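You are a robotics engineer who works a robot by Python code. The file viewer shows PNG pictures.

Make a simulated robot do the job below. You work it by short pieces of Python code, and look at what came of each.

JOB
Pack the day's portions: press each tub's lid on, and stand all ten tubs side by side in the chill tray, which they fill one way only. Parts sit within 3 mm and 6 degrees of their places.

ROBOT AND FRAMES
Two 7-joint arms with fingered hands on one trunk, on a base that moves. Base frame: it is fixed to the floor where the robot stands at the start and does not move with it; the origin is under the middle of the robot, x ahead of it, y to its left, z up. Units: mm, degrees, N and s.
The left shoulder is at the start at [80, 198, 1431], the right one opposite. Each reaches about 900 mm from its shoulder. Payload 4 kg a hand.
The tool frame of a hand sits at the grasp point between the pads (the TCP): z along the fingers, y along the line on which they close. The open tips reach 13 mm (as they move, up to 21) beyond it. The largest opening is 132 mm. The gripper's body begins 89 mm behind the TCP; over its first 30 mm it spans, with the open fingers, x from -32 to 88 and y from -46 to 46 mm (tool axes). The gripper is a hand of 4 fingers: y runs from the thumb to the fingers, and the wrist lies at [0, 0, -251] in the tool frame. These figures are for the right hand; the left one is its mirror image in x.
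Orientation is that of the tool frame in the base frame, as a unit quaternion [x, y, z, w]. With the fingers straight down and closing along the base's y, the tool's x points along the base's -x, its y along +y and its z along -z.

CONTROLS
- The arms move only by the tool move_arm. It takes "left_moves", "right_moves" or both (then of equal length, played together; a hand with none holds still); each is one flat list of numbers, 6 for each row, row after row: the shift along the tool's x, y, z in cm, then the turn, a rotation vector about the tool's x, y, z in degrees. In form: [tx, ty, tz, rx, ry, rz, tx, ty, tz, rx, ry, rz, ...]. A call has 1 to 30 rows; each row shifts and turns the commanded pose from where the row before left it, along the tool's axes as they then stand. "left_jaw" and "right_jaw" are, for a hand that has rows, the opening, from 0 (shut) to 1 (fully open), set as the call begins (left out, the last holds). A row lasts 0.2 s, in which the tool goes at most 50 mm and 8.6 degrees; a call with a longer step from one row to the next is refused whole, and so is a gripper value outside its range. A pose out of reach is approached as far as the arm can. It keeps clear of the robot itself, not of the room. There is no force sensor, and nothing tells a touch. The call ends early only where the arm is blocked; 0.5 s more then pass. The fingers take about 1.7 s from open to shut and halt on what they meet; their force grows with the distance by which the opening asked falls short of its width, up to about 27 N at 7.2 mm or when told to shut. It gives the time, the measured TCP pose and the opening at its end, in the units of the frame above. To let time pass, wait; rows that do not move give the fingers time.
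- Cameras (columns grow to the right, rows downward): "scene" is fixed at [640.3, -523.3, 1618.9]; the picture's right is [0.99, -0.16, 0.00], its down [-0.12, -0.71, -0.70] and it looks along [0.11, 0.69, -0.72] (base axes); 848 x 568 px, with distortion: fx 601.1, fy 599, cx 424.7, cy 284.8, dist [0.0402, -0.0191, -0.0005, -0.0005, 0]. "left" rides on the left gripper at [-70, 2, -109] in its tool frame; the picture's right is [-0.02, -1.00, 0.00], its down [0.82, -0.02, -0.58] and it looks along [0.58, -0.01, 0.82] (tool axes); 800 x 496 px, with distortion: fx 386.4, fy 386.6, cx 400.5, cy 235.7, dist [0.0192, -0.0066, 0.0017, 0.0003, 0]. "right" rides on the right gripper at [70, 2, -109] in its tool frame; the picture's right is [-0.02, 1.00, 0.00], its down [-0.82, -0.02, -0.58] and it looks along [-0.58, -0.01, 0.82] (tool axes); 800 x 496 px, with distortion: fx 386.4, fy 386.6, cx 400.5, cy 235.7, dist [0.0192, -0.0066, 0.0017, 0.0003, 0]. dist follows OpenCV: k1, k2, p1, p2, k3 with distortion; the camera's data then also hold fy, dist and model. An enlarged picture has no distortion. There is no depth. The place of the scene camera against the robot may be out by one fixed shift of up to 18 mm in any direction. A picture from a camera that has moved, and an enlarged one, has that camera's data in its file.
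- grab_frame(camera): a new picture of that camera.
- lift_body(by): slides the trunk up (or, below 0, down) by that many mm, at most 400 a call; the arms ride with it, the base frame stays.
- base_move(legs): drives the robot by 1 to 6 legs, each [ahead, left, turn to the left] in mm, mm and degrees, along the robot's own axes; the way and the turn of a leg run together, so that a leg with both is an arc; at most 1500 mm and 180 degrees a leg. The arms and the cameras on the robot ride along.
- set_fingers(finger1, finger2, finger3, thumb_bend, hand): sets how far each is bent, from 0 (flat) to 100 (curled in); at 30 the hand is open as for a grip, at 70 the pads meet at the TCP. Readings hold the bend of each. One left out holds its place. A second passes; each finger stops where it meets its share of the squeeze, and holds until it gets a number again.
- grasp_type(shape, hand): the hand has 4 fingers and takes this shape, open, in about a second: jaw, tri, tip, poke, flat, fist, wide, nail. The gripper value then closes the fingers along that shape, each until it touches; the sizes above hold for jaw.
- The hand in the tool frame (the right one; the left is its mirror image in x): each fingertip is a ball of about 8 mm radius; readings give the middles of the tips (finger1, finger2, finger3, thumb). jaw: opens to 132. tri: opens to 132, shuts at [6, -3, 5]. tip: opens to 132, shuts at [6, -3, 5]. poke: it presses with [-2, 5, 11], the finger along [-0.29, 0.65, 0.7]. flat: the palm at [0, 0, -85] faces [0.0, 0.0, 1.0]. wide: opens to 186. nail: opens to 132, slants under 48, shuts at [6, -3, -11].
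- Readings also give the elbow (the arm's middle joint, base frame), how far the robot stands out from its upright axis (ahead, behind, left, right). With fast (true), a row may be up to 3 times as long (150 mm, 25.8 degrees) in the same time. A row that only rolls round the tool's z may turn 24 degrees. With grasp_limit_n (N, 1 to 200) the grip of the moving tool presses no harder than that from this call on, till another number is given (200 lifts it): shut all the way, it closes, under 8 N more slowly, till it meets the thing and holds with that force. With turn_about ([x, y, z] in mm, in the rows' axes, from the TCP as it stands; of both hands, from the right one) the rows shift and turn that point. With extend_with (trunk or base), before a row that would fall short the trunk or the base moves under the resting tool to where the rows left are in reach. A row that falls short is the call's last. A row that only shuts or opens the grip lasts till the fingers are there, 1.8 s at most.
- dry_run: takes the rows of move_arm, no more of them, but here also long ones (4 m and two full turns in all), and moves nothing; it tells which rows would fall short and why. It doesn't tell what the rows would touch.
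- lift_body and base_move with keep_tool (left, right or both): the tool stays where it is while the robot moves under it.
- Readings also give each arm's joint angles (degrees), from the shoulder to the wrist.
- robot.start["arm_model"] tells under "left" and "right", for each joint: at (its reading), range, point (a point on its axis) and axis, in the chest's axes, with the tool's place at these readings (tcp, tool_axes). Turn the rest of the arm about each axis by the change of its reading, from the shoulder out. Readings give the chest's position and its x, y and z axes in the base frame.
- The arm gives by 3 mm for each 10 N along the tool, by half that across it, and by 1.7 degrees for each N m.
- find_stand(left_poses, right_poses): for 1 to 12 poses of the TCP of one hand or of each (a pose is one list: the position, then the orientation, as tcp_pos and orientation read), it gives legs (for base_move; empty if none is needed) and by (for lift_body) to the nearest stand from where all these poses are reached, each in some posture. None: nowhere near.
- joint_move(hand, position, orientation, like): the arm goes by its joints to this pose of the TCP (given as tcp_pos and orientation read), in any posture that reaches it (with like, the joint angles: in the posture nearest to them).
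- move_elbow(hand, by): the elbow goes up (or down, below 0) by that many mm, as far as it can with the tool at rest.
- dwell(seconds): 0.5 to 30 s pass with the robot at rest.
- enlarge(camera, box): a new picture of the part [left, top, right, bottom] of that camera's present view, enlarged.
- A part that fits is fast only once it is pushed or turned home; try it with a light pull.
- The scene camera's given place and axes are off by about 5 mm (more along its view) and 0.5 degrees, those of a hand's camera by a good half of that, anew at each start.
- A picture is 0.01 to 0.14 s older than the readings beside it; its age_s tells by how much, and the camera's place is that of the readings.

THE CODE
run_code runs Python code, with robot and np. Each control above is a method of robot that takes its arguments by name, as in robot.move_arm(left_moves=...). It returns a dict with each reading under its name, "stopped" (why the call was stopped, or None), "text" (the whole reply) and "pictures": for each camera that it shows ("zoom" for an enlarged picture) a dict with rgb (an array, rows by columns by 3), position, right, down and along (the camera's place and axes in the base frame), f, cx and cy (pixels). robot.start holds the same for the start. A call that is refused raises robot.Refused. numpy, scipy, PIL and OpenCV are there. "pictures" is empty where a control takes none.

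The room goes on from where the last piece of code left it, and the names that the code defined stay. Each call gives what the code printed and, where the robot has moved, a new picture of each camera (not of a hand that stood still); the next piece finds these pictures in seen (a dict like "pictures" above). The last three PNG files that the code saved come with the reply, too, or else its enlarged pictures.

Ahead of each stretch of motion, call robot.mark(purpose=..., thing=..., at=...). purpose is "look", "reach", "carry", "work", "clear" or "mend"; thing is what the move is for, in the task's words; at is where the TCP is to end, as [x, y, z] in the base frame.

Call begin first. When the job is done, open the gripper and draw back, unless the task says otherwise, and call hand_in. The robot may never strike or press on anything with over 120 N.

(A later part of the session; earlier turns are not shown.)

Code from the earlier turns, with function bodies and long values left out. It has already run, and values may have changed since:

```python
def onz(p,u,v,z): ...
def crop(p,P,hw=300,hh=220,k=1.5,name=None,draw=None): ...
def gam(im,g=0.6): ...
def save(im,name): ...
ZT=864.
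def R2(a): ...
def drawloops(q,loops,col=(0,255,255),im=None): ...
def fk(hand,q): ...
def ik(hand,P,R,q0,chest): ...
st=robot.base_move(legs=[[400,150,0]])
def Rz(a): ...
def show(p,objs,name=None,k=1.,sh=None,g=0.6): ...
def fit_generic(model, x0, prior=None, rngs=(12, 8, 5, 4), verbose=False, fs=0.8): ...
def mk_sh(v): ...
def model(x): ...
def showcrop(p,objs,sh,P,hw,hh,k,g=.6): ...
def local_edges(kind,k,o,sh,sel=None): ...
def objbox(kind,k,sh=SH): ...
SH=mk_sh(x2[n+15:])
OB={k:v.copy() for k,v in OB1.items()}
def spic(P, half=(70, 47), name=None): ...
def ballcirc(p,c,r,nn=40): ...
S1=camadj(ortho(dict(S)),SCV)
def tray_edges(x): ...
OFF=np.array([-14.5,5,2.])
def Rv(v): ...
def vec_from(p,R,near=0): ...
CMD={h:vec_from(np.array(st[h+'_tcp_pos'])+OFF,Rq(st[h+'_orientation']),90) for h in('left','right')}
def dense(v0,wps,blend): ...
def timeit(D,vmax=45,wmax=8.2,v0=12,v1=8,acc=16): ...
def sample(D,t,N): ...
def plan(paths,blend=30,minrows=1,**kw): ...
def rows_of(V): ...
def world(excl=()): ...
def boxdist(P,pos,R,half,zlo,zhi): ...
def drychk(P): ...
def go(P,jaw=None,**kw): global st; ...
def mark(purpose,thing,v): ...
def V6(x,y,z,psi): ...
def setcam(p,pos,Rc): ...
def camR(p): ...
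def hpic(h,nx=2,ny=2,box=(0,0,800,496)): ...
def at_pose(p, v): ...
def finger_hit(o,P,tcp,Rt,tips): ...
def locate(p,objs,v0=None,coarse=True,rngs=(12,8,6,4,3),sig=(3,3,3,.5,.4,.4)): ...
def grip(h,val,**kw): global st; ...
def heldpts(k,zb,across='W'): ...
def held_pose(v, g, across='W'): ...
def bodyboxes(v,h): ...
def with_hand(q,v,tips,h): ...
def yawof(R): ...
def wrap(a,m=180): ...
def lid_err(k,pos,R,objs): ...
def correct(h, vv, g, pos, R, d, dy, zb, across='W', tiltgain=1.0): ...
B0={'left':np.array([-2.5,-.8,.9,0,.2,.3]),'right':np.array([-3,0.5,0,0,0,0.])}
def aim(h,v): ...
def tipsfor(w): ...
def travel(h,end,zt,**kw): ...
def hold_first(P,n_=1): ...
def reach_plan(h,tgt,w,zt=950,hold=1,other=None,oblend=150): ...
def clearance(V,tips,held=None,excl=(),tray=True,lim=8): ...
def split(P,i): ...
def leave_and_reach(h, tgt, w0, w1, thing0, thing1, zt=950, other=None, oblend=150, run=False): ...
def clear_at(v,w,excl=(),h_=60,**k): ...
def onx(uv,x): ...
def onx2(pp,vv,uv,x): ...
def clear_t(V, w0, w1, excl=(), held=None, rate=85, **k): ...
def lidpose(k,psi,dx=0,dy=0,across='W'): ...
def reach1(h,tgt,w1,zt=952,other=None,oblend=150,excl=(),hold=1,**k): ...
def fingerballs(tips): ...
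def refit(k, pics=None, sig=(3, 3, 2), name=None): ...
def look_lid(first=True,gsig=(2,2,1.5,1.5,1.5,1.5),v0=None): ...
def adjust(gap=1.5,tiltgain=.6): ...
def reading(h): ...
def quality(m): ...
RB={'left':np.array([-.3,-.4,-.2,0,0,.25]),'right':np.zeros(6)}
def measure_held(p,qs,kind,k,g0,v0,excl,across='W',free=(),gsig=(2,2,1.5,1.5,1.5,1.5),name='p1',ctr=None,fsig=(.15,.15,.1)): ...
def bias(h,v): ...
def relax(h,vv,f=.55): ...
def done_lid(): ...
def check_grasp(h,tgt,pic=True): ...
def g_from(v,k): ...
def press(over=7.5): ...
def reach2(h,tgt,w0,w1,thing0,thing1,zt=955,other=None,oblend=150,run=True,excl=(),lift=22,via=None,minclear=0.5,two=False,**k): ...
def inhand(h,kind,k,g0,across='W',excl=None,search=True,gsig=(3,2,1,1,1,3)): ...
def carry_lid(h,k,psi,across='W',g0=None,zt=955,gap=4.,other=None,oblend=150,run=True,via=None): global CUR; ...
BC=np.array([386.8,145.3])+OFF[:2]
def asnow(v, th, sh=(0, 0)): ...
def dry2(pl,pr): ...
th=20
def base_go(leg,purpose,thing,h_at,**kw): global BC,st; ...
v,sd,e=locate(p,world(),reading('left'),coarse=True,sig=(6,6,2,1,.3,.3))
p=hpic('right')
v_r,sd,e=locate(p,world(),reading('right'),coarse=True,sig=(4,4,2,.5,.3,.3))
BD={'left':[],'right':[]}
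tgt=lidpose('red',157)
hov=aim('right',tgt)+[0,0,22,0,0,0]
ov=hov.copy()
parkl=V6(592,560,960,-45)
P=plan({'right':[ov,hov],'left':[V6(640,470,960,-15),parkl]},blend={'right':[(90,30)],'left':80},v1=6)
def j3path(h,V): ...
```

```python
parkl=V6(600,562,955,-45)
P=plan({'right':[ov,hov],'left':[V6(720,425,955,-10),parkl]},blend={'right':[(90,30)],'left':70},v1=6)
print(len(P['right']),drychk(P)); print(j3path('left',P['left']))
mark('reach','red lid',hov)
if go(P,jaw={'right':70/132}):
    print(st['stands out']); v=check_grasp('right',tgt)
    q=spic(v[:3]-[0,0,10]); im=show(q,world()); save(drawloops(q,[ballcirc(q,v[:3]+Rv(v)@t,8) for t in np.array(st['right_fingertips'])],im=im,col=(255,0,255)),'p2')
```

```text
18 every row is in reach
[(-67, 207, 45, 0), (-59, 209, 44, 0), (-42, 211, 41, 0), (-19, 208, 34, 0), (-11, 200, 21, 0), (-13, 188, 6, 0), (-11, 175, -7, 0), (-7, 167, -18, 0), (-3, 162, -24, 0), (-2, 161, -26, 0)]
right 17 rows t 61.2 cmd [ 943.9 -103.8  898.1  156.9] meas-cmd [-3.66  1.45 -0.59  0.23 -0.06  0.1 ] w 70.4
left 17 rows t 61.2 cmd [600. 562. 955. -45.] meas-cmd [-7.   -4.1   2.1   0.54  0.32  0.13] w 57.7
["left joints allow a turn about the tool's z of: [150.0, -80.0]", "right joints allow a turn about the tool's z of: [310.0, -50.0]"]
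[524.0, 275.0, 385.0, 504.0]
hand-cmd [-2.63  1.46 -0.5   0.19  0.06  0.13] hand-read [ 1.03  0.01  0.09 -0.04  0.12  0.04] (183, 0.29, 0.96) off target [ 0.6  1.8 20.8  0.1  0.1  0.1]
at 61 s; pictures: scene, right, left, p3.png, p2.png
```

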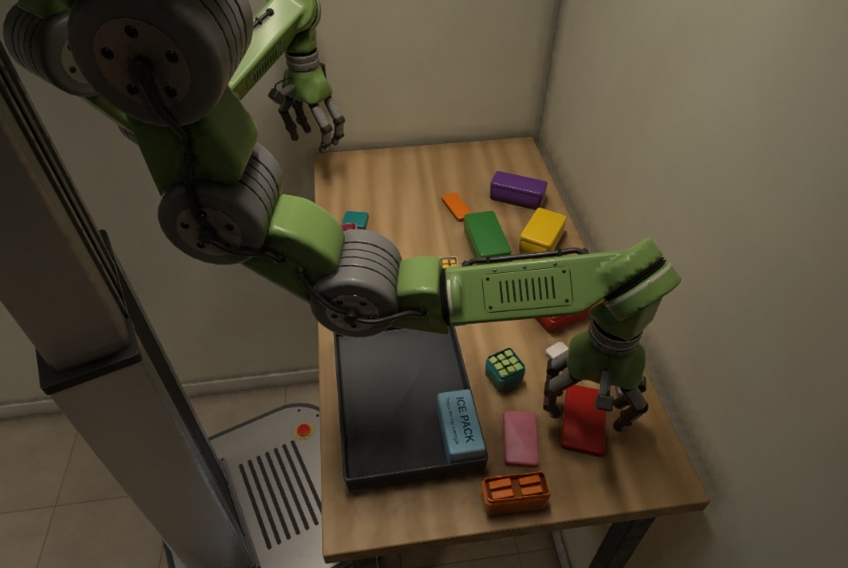

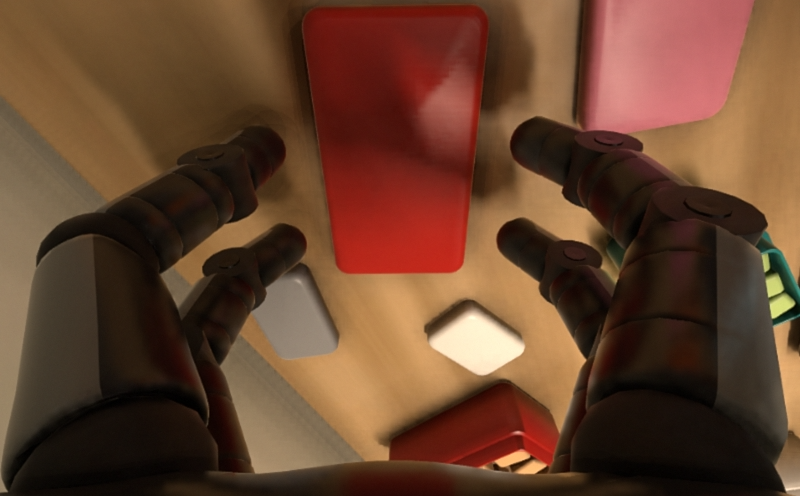

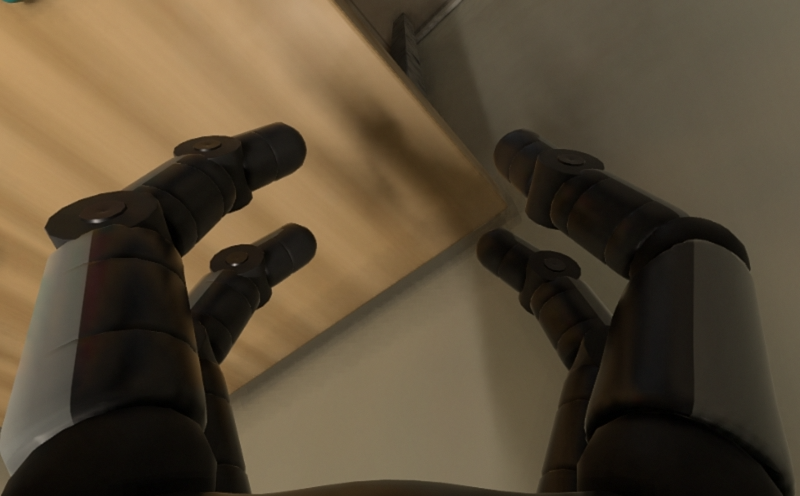

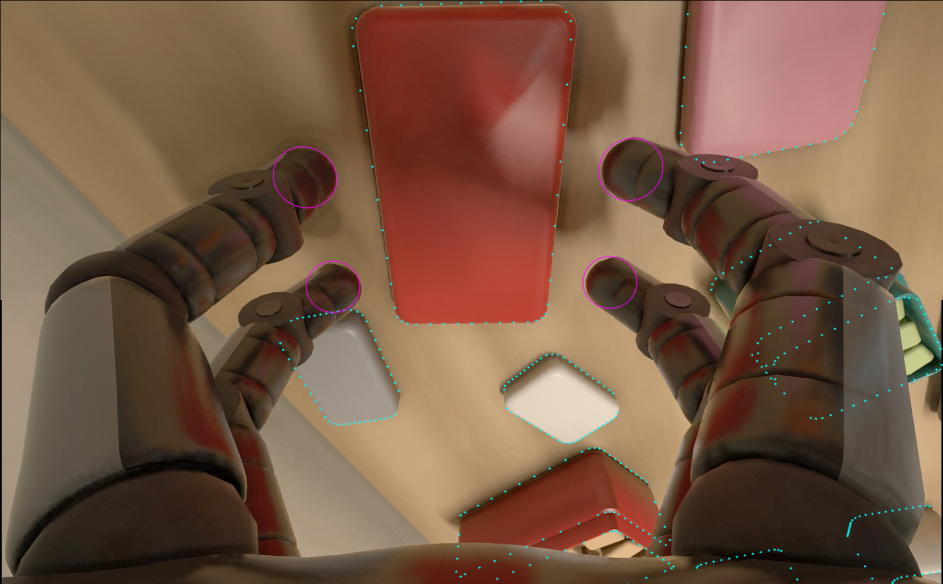

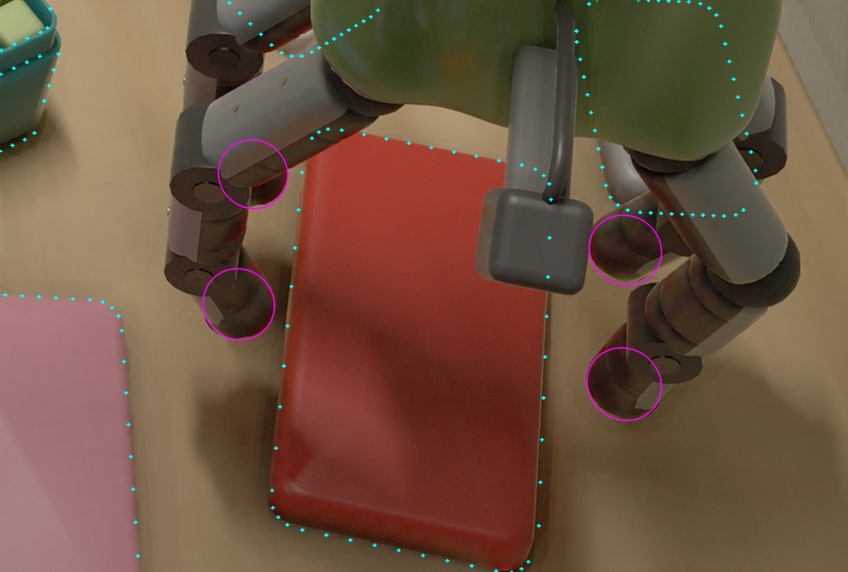

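```python
RB['right']=np.array([.5,0,0,0,.1,.05]); B0['right']=np.array([-2.9,.9,0,.15,.05,.1])
go(plan({'right':[aim('right',tgt)]},v1=5))
grip('right',0)
g0=inhand('right','held','red',np.array([0,0,12.8,0,0,0]))
if carry_lid('right','red',110,'W',g0=g0,zt=955): look_lid()
```

```text
right 2 rows t 61.8 cmd [ 943.3 -105.5  877.2  156.9] meas-cmd [-3.56  1.39 -0.1   0.31 -0.07  0.32] w 70.4
["right joints allow a turn about the tool's z of: [310.0, -40.0]"]
t 63.3 w 51.9 [[18.5, 34.9, 4.7], [-18.5, 34.4, 5.3], [-18.3, -34.4, 4.5], [18.5, -33.6, 4.7]] None
in hand [-0.99  1.6  11.57 -0.04  0.95  0.63] (41, 0.24, 1.0)
11 rows; every row is in reach {('f', ('tub', 'red')): 1.3, ('h', ('tub', 'red')): 2.4}
right 11 rows t 66.7 cmd [982.3  94.6 920.9 110.5] meas-cmd [-6.03  0.83 -1.04  0.04 -0.31  0.16] w 5.2
["right joints allow a turn about the tool's z of: [240.0, -120.0]"]
scores [(50, 0.0), (50, 0.0), (49, 0.0), (49, 0.0), (46, 0.0), (44, 0.4), (43, 0.1), (40, 0.7)]
hand-cmd [-5.36 -0.64 -1.24 -0.11 -0.27  0.27] hand-read [ 0.67 -1.46 -0.19 -0.15  0.04  0.11] g [-0.55  2.22  9.58 -2.06  4.13  0.42] free [-0.05  0.01  0.01] (168, 0.2, 0.99) sd [0.14 0.29 0.2 ]
to go: xy [3.13 1.32] lid bottom over table 46.11 yaw 0.03 tilt [ 4.74 -0.19]
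at 67 s; pictures: scene, right, p3.png, p1.png, p2.png
```

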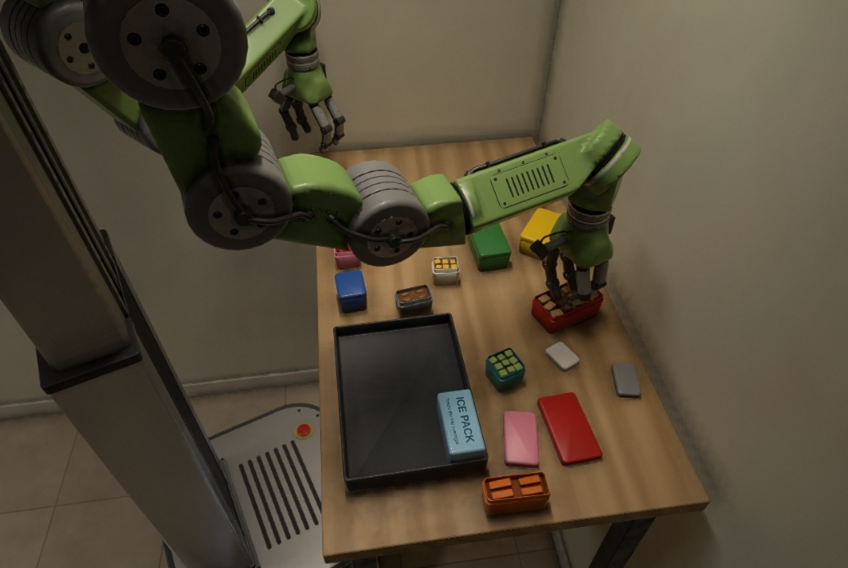

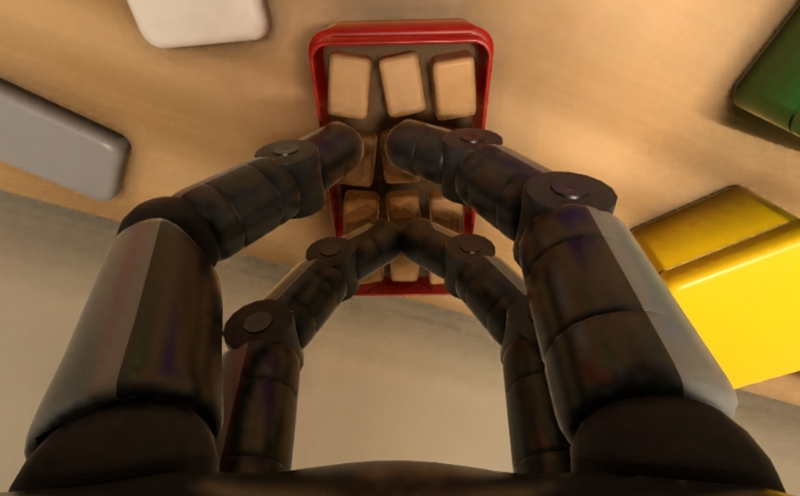

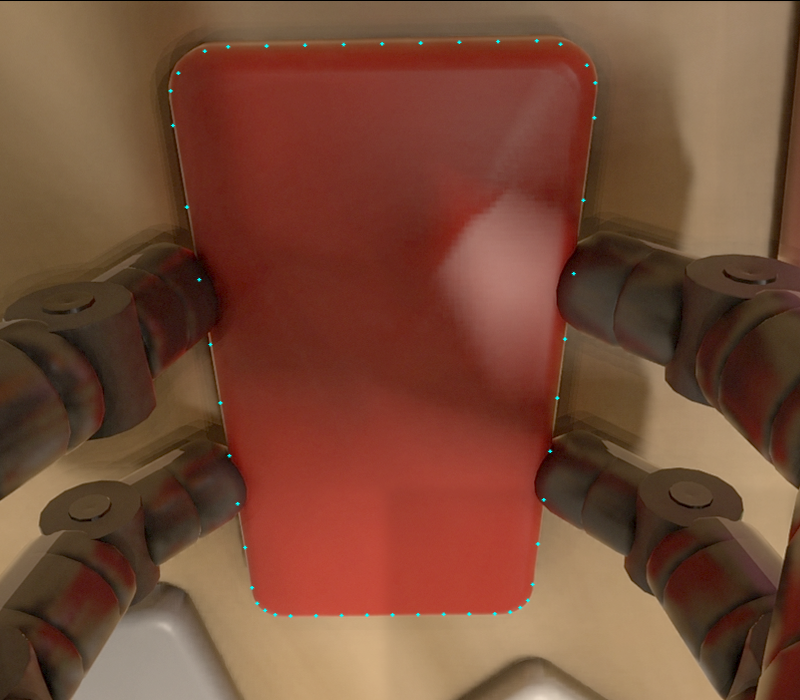

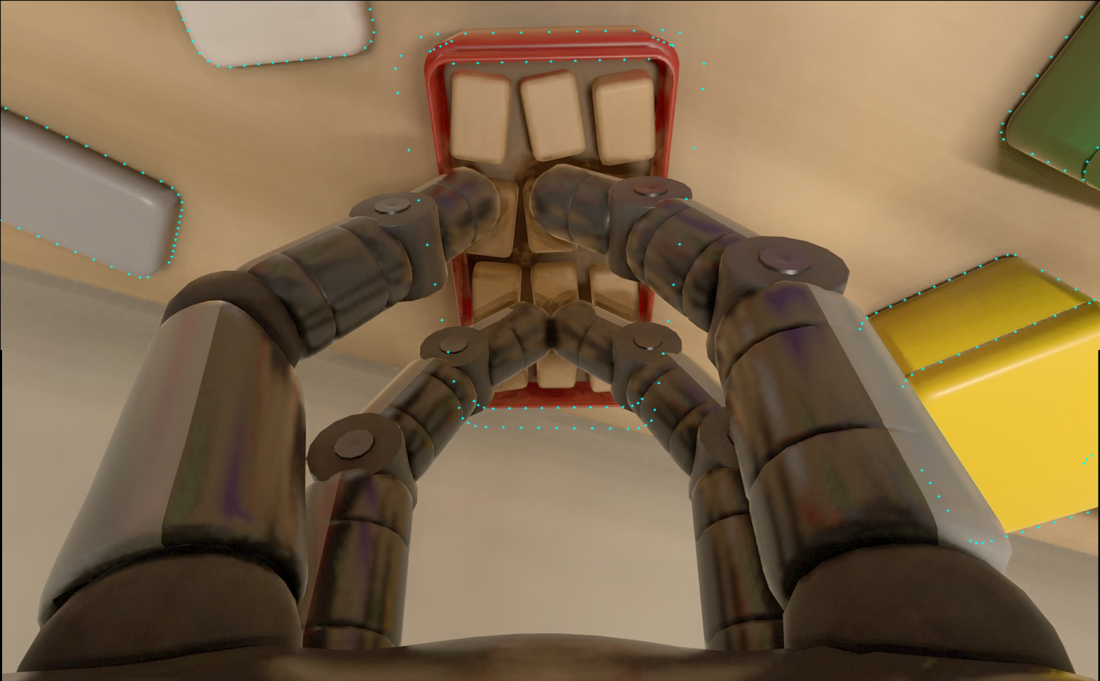

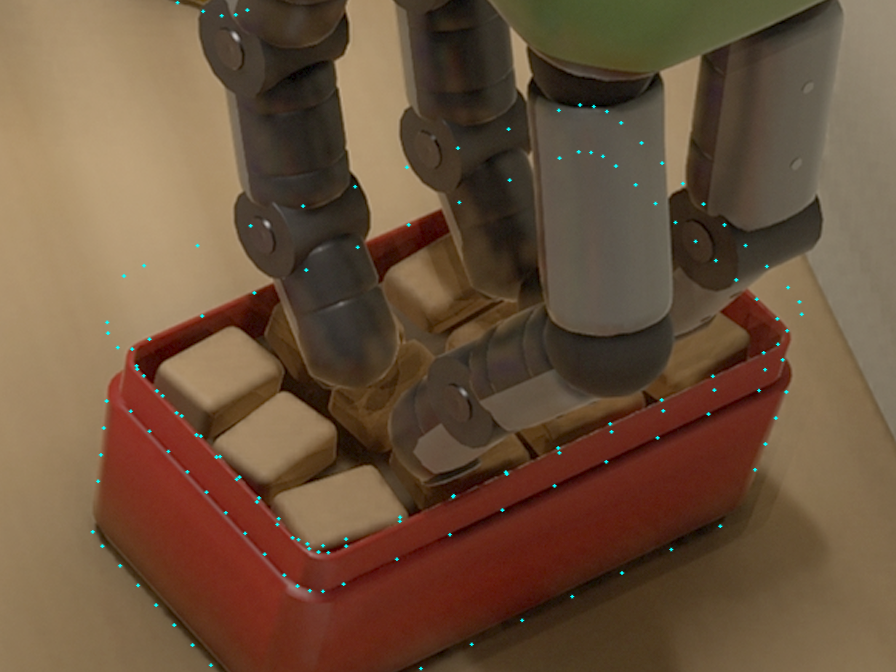

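```python
BD['right'][-1]=(CMD['right'].copy(),np.array([-5.4,0,-1.2,0,-.2,.2]))
q=spic([915,-110,870]); 
c=[onz(S1,u,v,ZT+10) for u,v in[(538,398),(572,393),(602,457),(561,462)]]; print(np.round(c))
def refit_lid(k,v,name='p2'):
    q=spic([v[0],v[1],ZT+5]); best=[]; oc=world([('lid',k)])
    ob=lambda x:[('lid',k,np.array([v[0]+x[0],v[1]+x[1],ZT]),Rz(v[2]+x[2]))]
    for x0 in([0,0,0],[2,0,0],[-2,0,0],[0,2,0],[0,-2,0],[0,0,3],[0,0,-3]):
        mo=lambda x:[(q,ob(x),SH,oc)]
        x,sd,e=fit_generic(mo,x0,prior=lambda x:x/5,rngs=(14,10,6,4,3)); best.append((quality(mo(x)),x,e))
    _,x,e=max(best,key=lambda b:b[0]); OB['lid',k]=np.array(v)+x; print(k,OB['lid',k],x.round(2),e); save(show(q,ob(x)),name)
c=np.array(c); a=(c[0]+c[1]-c[2]-c[3])[:2]
refit_lid('red',[*c.mean(0)[:2],np.degrees(np.arctan2(a[1],a[0]))],'p2'); refit_lid('pink',OB['lid','pink'],'p3')
for ac,w in(('W',68),('L',118)):
    for dx in(-10,0,10): print(ac,dx,clear_at(lidpose('red',157 if ac=='W' else 90,dx,0,ac),w))
```

```text
[[ 884.  -63.  874.]
 [ 936.  -63.  874.]
 [ 941. -167.  874.]
 [ 885. -165.  874.]]
red [ 913.37 -113.94   92.47] [1.95 0.51 0.79] (48, 0.33, 1.0)
pink [ 842.05 -119.67   76.73] [ 0.05  0.04 -0.13] (48, 0.29, 1.0)
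W -10 {('f', ('lid', 'pink')): -10.7, ('f', ('lid', 'red')): 4.6}
W 0 {('f', ('lid', 'pink')): -8.6, ('f', ('lid', 'red')): 4.6}
W 10 {('f', ('lid', 'pink')): -5.9, ('f', ('lid', 'red')): 4.6}
L -10 {('f', ('lid', 'red')): 5.6}
L 0 {('f', ('lid', 'red')): 5.6}
L 10 {('f', ('lid', 'red')): 5.6}
at 67 s; pictures: p2.png, p3.png
```

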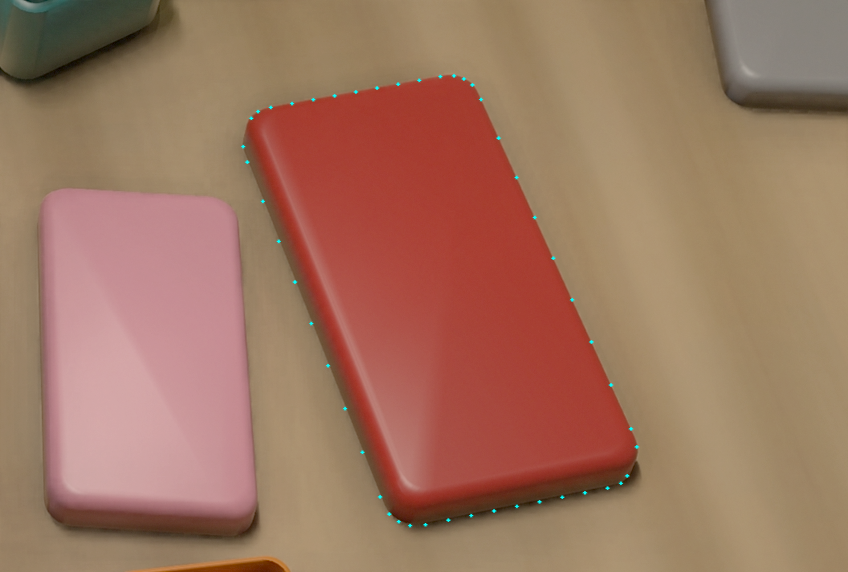

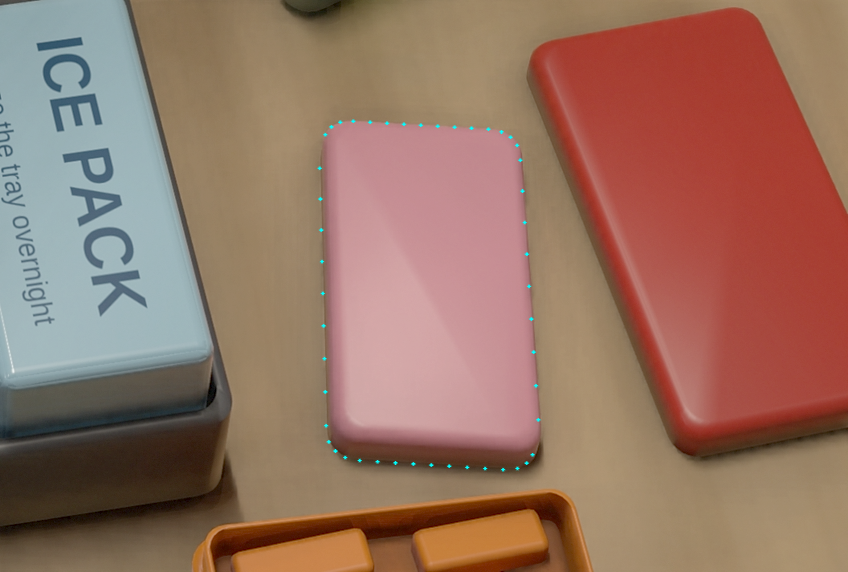

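```python
tgt=lidpose('red',90,0,0,'L'); tgt[2]=ZT+11.3
end=aim('right',tgt); wps,bl=travel('right',end,952)
P=plan({'right':wps},blend=bl,v0=14,v1=4); b=bias('right',tgt)*[1,1,1,0,0,0]
print(len(P['right']),drychk(P),clear_t(P['right']+b,5,118))
mark('mend','red lid',end)
if go(P,jaw={'right':118/132}): v=check_grasp('right',tgt); print(v,st['right_fingertips'])
```

```text
11 every row is in reach {('f', ('tub', 'red')): 0.5, ('f', ('lid', 'red')): 5.5}
right 10 rows t 69.2 cmd [ 916.3 -115.1  875.7   92.3] meas-cmd [-2.85 -0.8  -0.02 -0.03 -0.08  0.01] w 117.3
["right joints allow a turn about the tool's z of: [250.0, -100.0]"]
hand-cmd [-3.25 -1.7  -0.04  0.12 -0.2  -0.04] hand-read [-0.4  -0.9  -0.02  0.15 -0.12 -0.06] (97, 0.34, 0.96) off target [-0.3 -2.9  0.4 -0.  -0.2 -0.2]
[ 913.1  -116.8   875.68   92.44   -0.23   -0.17] [[18.0, 66.6, 4.7], [-17.6, 65.6, 6.1], [-18.2, -67.1, 5.3], [18.1, -67.6, 4.8]]
at 69 s; pictures: scene, right, p3.png
```

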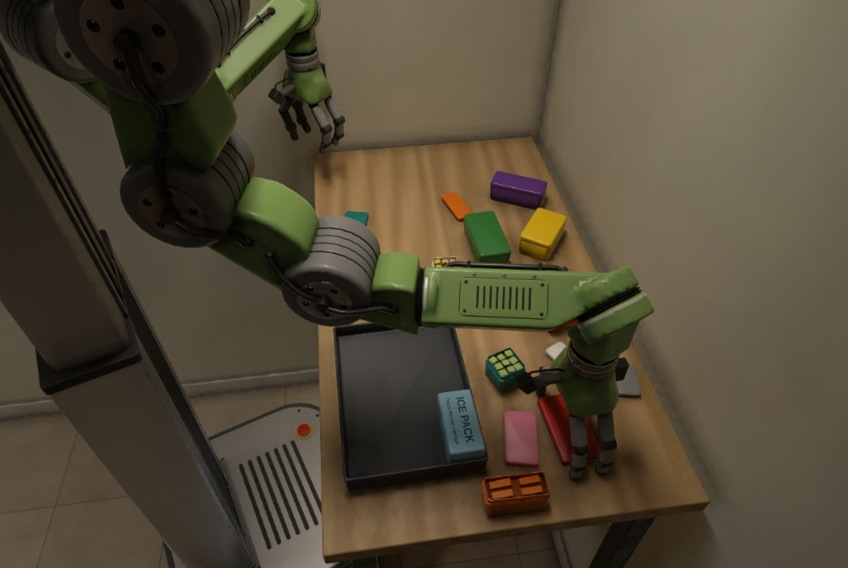

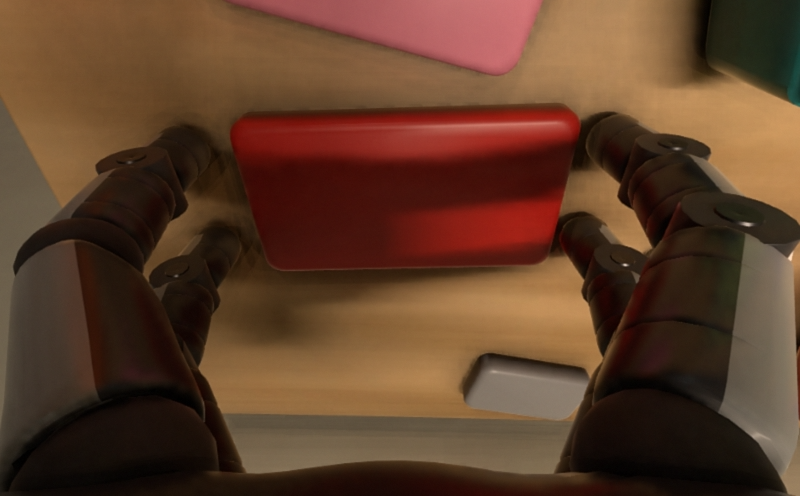

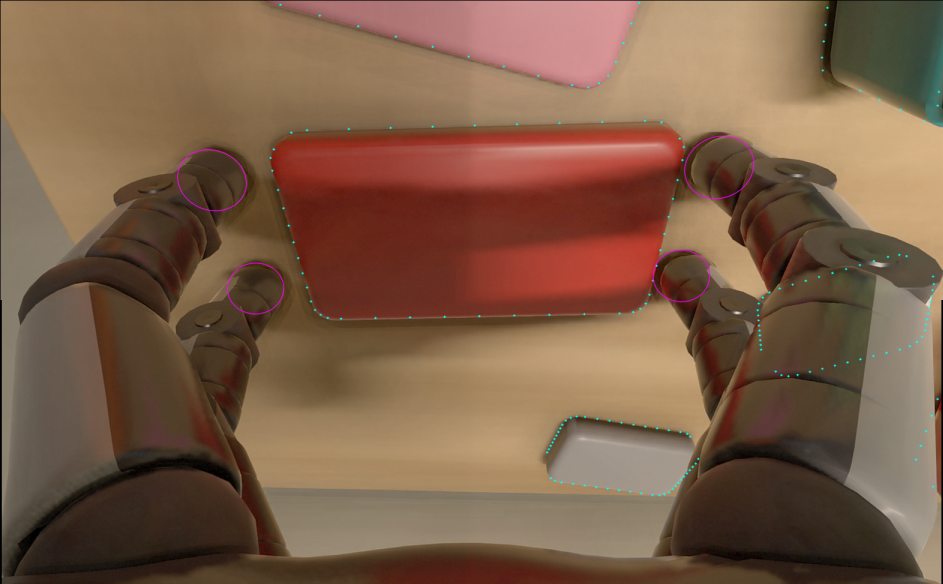

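```python
c=v[:3]+Rv(v)@[0,-67,8]; q=spic(c,(36,26)); im=gam(q['rgb']).copy()
im2=drawloops(q,[ballcirc(q,v[:3]+Rv(v)@t,8) for t in np.array(st['right_fingertips'])],im=im.copy(),col=(255,0,255))
save(np.vstack([im[100:480],im2[100:480]]),'p2')
```

```text
at 69 s; pictures: p2.png
```

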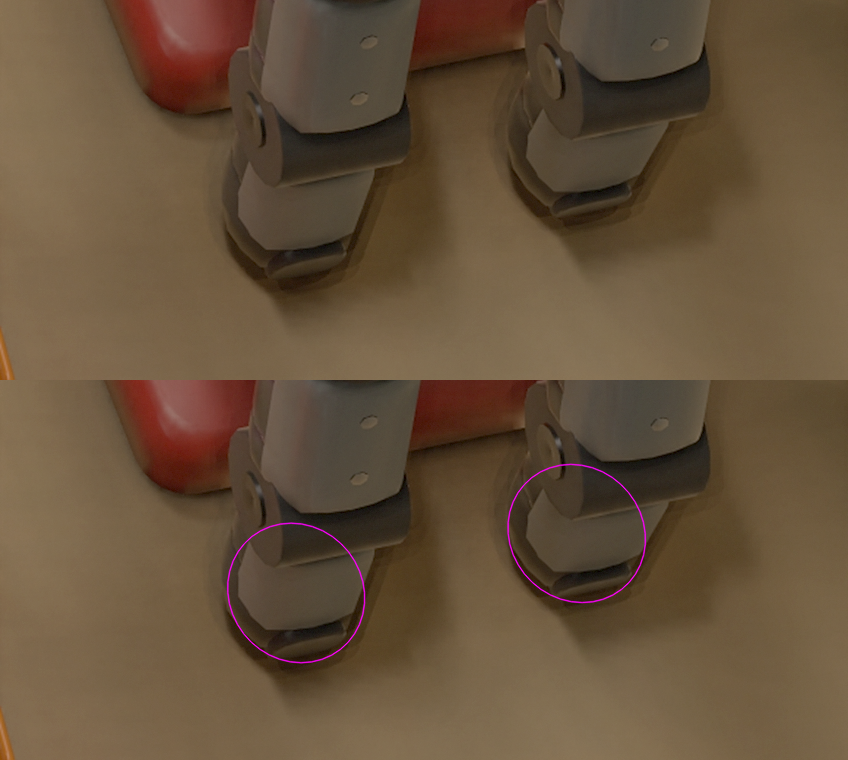

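```python
def close_down(h,dz=1.,lim=18,n_=3):
    c=CMD[h].copy(); t=c-[0,0,dz,0,0,0]
    go({h:np.array([c,t]+[t]*n_)},jaw={h:0},grasp_limit_n=lim); print(st[h+'_fingertips'])
close_down('right')
g0=inhand('right','held','red',np.array([0,0,11.5,0,0,0]),'L')
p=hpic('right'); v2,sd,e=locate(p,world([('lid','red')]),reading('right')+RB['right'],coarse=False,sig=(1.5,1.5,1.5,.3,.3,.3)); print(v2,v2-CMD['right'],sd,e)
```

```text
right 4 rows t 70.5 cmd [ 916.3 -115.1  874.7   92.3] meas-cmd [-2.85 -0.3   0.68 -0.03  0.04 -0.1 ] w 102.8
["right joints allow a turn about the tool's z of: [250.0, -100.0]"]
[[18.5, 58.1, 5.6], [-17.7, 57.4, 4.2], [-18.0, -59.6, 5.1], [17.5, -59.2, 5.3]]
in hand [-0.4   0.47 11.39 -0.29 -1.13 -1.  ] (32, 0.39, 1.0)
[ 913.59 -115.38  874.83   92.54    0.19   -0.59] [-2.76 -0.29  0.11  0.23  0.22 -0.46] [0.11 0.15 0.4  0.05 0.21 0.14] (53, 0.15, 1.0)
at 70 s; pictures: scene, right, p3.png
```

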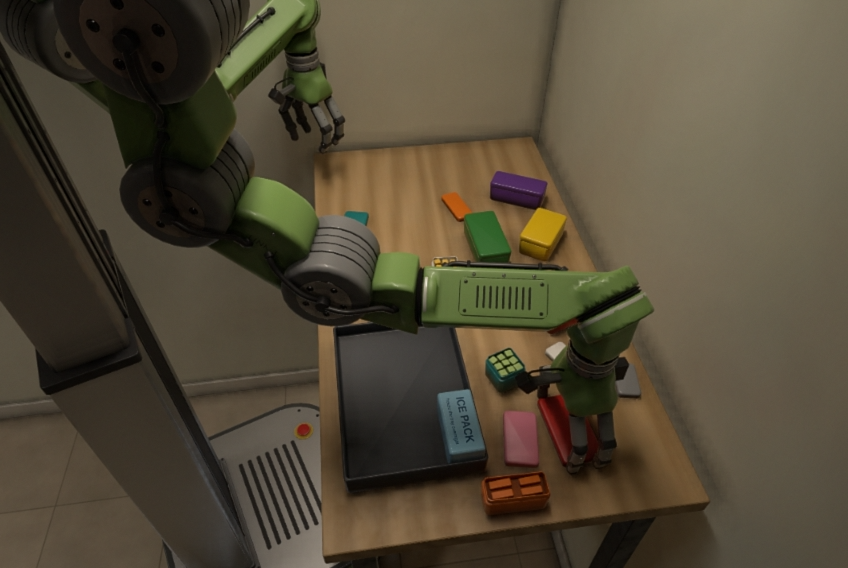

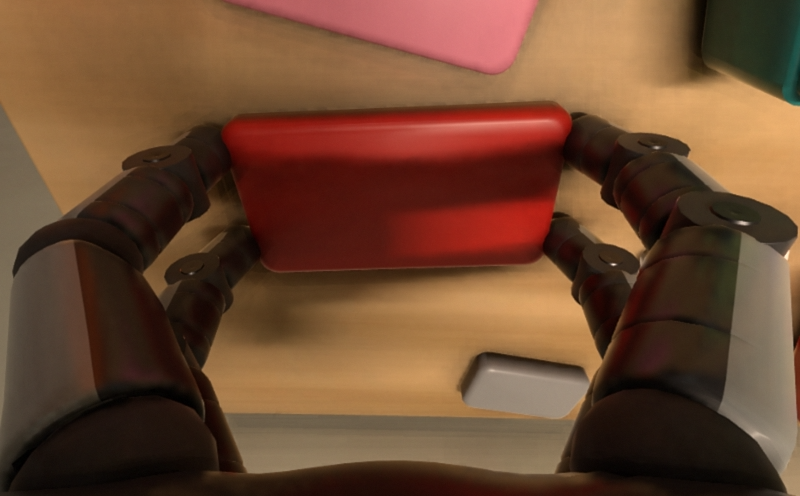

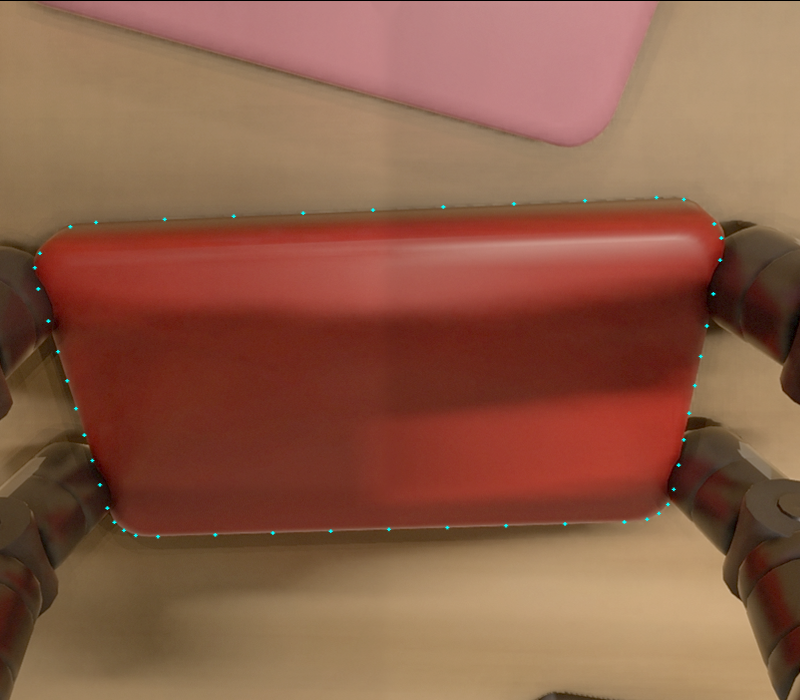

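```python
BD['right'].append((CMD['right'].copy(),(v2-CMD['right'])*[1,1,0,1,0,0]))
g0[3:5]=0
if carry_lid('right','red',20,'L',g0=g0,zt=955,gap=4.5):
    if st['right_gripper_width']>90: look_lid()
```

```text
14 rows; every row is in reach {('f', ('tub', 'red')): 1.9, ('h', ('tub', 'red')): 2.9}
right 14 rows t 73.7 cmd [983.3  97.5 921.7  18.9] meas-cmd [-0.65  0.02 -0.33  0.31 -0.28  0.26] w 100.7
["right joints allow a turn about the tool's z of: [150.0, -210.0]"]
scores [(92, 0.0), (92, 0.0), (92, 0.0), (92, 0.0), (92, 0.0), (92, 0.0), (92, 0.0), (92, 0.0)]
hand-cmd [-3.67  0.36 -0.49  0.2  -0.49  0.3 ] hand-read [-3.02  0.34 -0.16 -0.1  -0.22  0.04] g [-0.62  0.42 11.86 -0.32 -1.13 -0.98] free [-0.    0.11  0.03] (195, 0.2, 0.99) sd [0.21 0.17 0.26]
to go: xy [-0.37  0.27] lid bottom over table 45.38 yaw -0.06 tilt [-0.5   1.36]
at 74 s; pictures: scene, right, p1.png, p2.png
```

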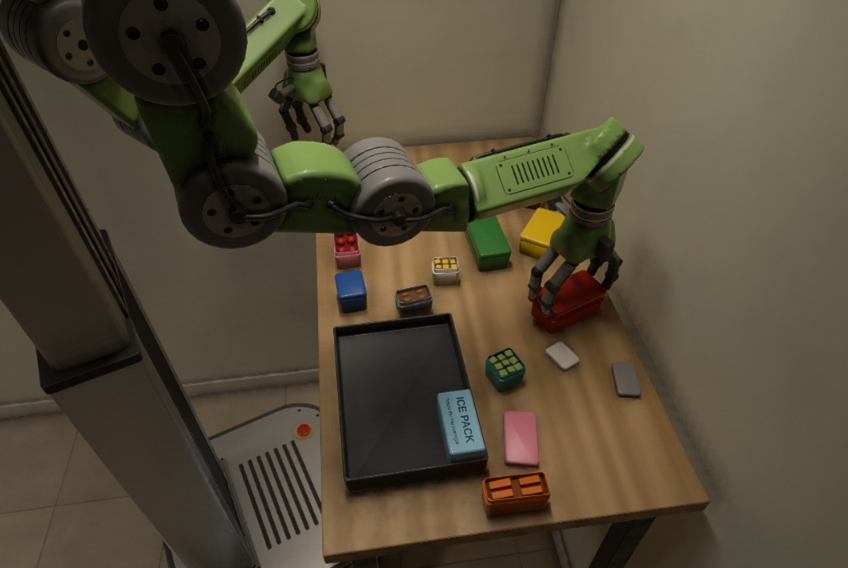

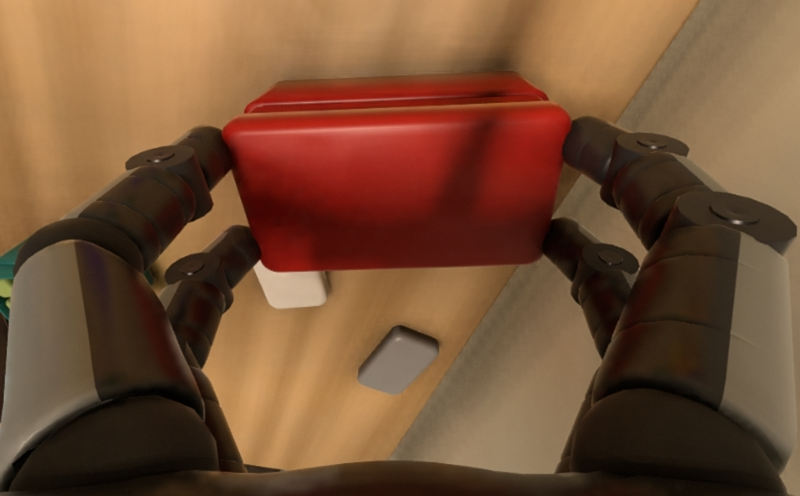

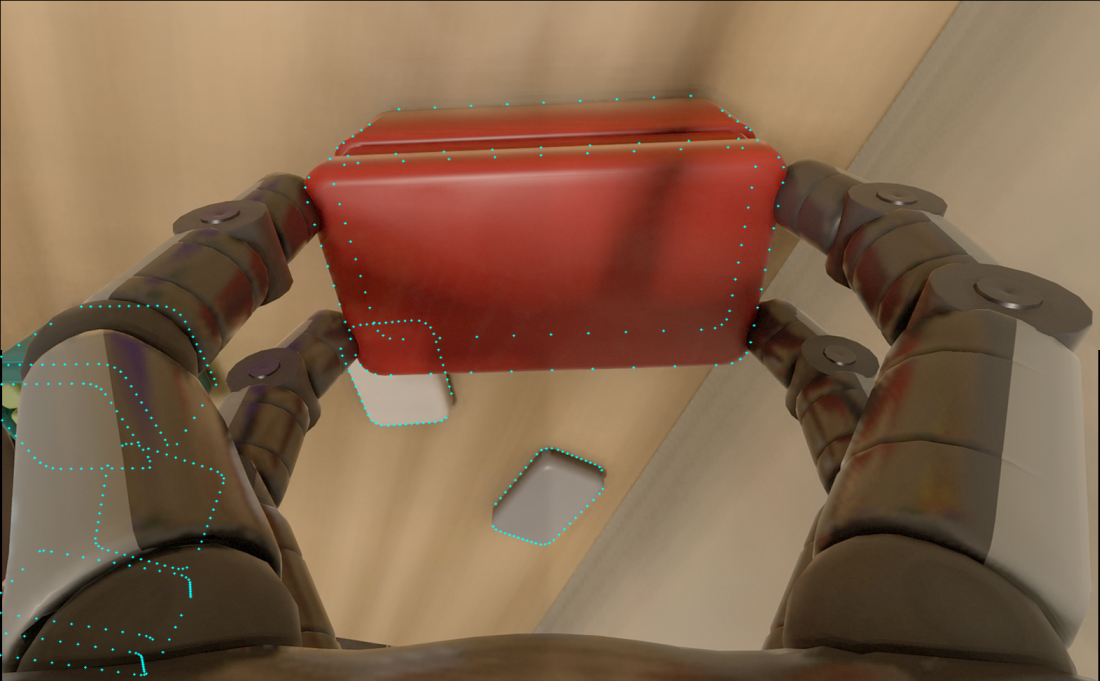

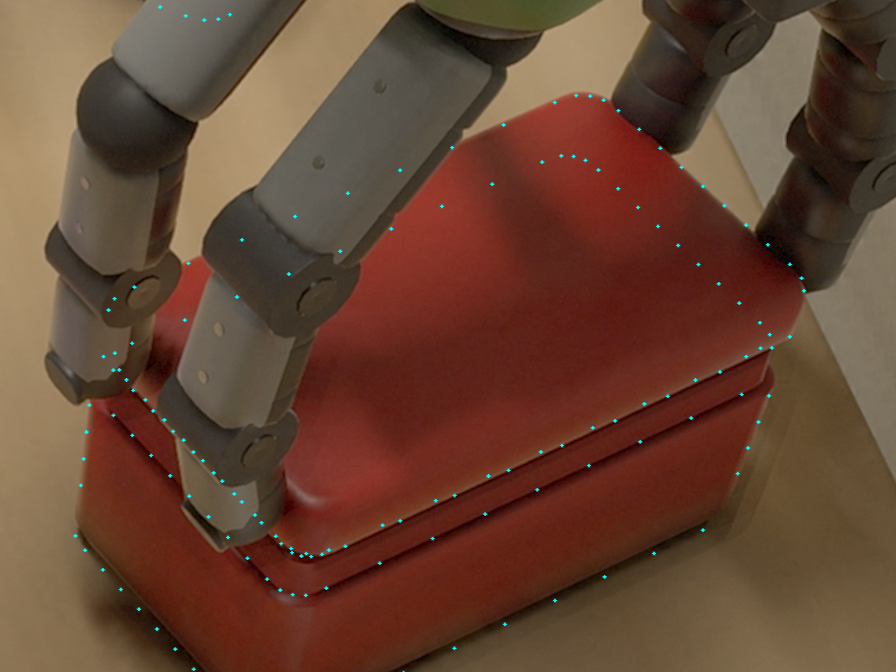

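```python
def press(over=7.5,tg=.6,lim=200):
    C=CUR; h=C['h']; c0=CMD[h].copy(); zb=C['pos'][2]; rl=relax(h,C['vv'])
    t1=correct(h,C['vv'],C['g'],C['pos'],C['R'],C['d'],C['dy'],max(zb-2.,min(zb,ZT+SH['H']+2)),C['across'],tg)-rl*[1,1,0,0,0,0]
    t2=t1.copy(); t2[2]=c0[2]-(zb-ZT-33.9)-over-rl[2]; t3=t2+[0,0,over-1.5,0,0,0]; print('step',(t2-c0).round(2))
    mark('work',C['k']+' lid',t3); go({h:np.vstack([c0,np.linspace(t1,t2,6),t2,t2,t3])},jaw={h:0},grasp_limit_n=lim)
    v0=C['vv']+t3-c0+[0,0,1,0,0,0]; p=hpic(h); t=OB['tub',C['k']]; q=spic([t[0],t[1],ZT+35])
    vv,g,pos,R,objs=measure_held(p,[q],'held',C['k'],C['g']-[0,0,.3,0,0,0],v0,[('lid',C['k'])],across=C['across'],free=[C['k']],gsig=(.7,.7,1.5,1,1,.5),fsig=(.5,.5,.3))
    lid_err(C['k'],pos,R,objs); save(gam(crop(q,pos,250,170,2)['rgb']),'p2'); C.update(pos2=pos,R2=R,vv2=vv,over=over)
press()
```

```text
step [ -0.21   0.14 -18.95  -0.06   0.82   0.3 ]
right 9 rows t 75.9 cmd [983.1  97.6 908.8  18.9] meas-cmd [-3.43  0.48 -0.28 -0.05 -0.27 -0.07] w 98.7
["right joints allow a turn about the tool's z of: [150.0, -200.0]"]
scores [(90, 0.0), (90, 0.0), (90, 0.0), (90, 0.0), (90, 0.0), (90, 0.0), (90, 0.0), (89, 0.0)]
hand-cmd [-3.87  0.05 -0.   -0.27 -0.5   0.06] hand-read [-0.44 -0.43  0.28 -0.22 -0.23  0.13] g [-0.61  0.45 11.54 -0.01 -1.41 -1.06] free [ 0.08  0.07 -0.08] (182, 0.14, 0.98) sd [0.24 0.22 0.27]
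to go: xy [0.11 0.22] lid bottom over table 33.24 yaw 0.28 tilt [-0.24  0.92]
at 76 s; pictures: scene, right, p1.png, p2.png
```

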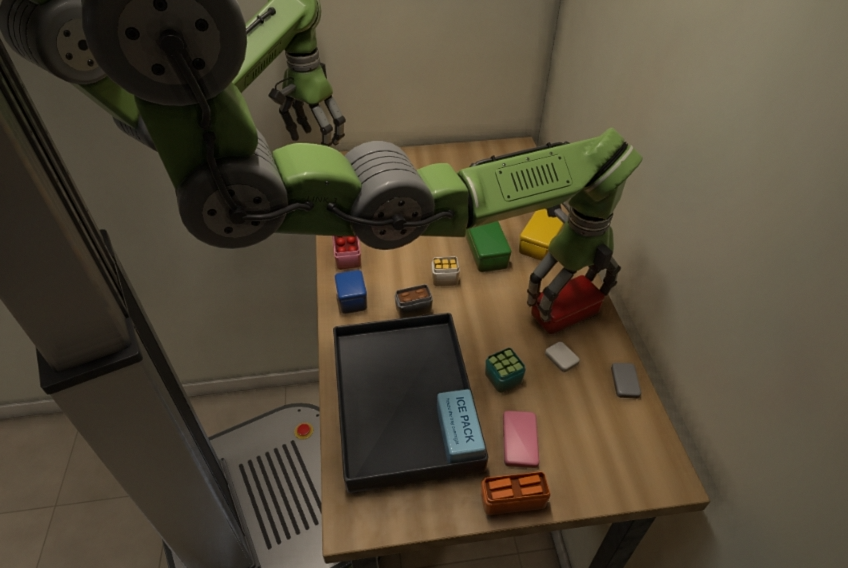

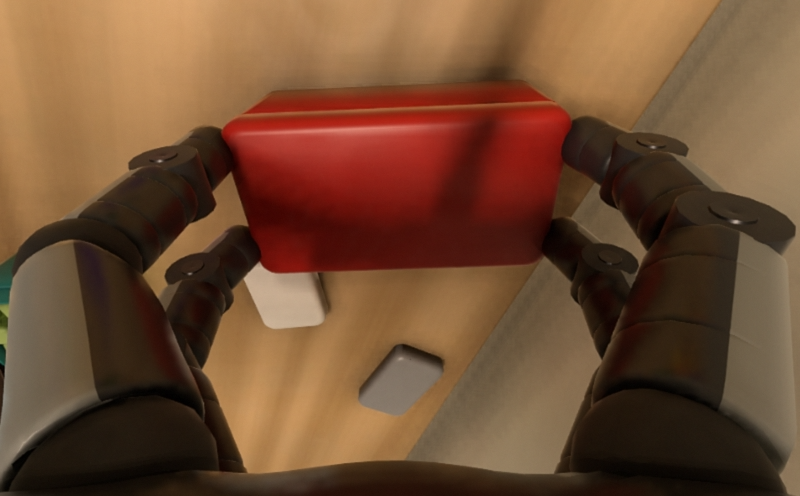

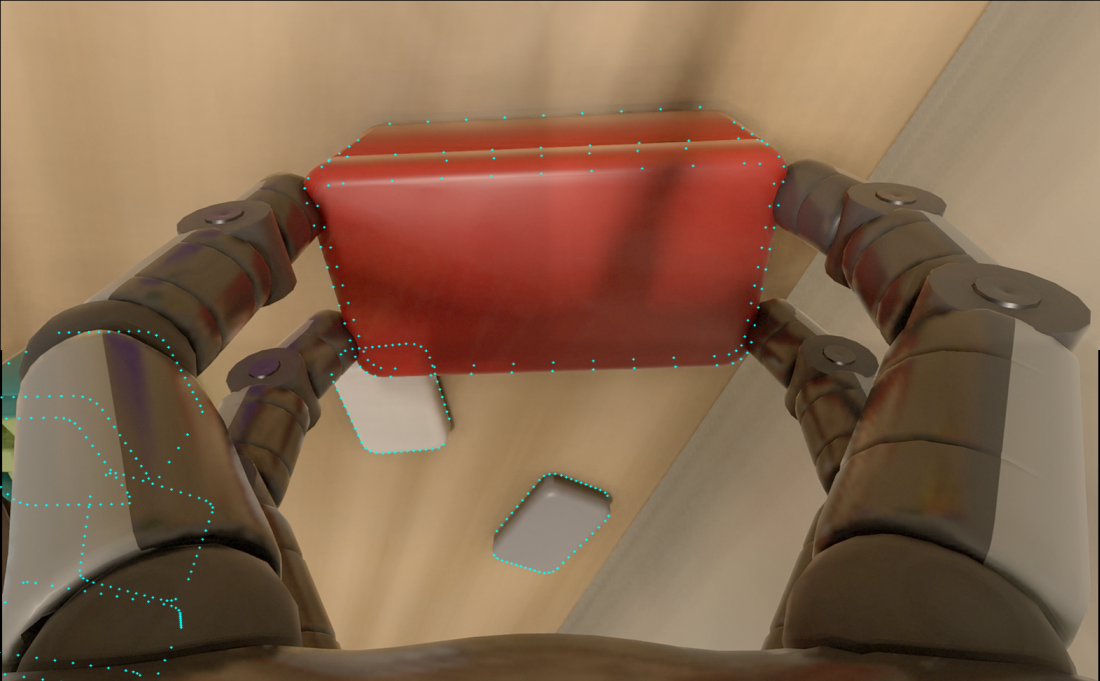

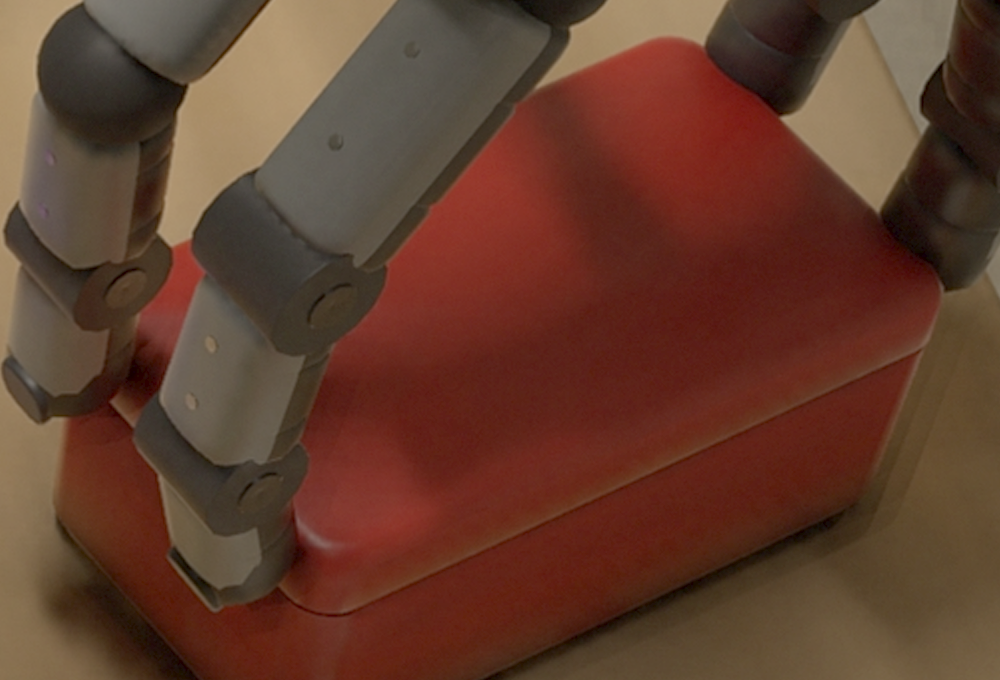

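```python
done_lid()
def lidpose(k,psi,dx=0,dy=0,across='W'):
    l=OB['lid',k]; psi=psi+wrap(l[2]+(90 if across=='W' else 0)-psi,90 if k=='teal' else 180); v=V6(l[0],l[1],ZT+11.3,psi); v[:3]+=Rv(v)@[dx,dy,0]; return v
tgt=lidpose('white',24); print(clear_at(tgt,46))
if reach2('right',tgt,114,46,'red tub','white lid',zt=952):
    v=check_grasp('right',tgt)
```

```text
{('f', ('lid', 'white')): 5.6}
8 rows; every row is in reach | up {('f', ('closed', 'red')): 2.9} | on {('f', ('lid', 'white')): 5.5}
right 3 rows t 77.9 cmd [975.9  78.8 949.   19.9] meas-cmd [-2.93 -0.98 -0.04 -0.09  0.01 -0.22] w 114.7
["right joints allow a turn about the tool's z of: [150.0, -210.0]"]
right 5 rows t 79.5 cmd [948.8   7.7 875.7  23.8] meas-cmd [-3.85 -1.5   0.41  0.08 -0.13 -0.02] w 42.1
["right joints allow a turn about the tool's z of: [160.0, -190.0]"]
hand-cmd [-4.98 -0.81 -0.13 -0.16 -0.54  0.52] hand-read [-1.13  0.69 -0.54 -0.24 -0.41  0.54] (97, 0.33, 0.88) off target [-1.5 -1.   0.3 -0.3 -0.4  0.4]
at 80 s; pictures: scene, right, p3.png
```

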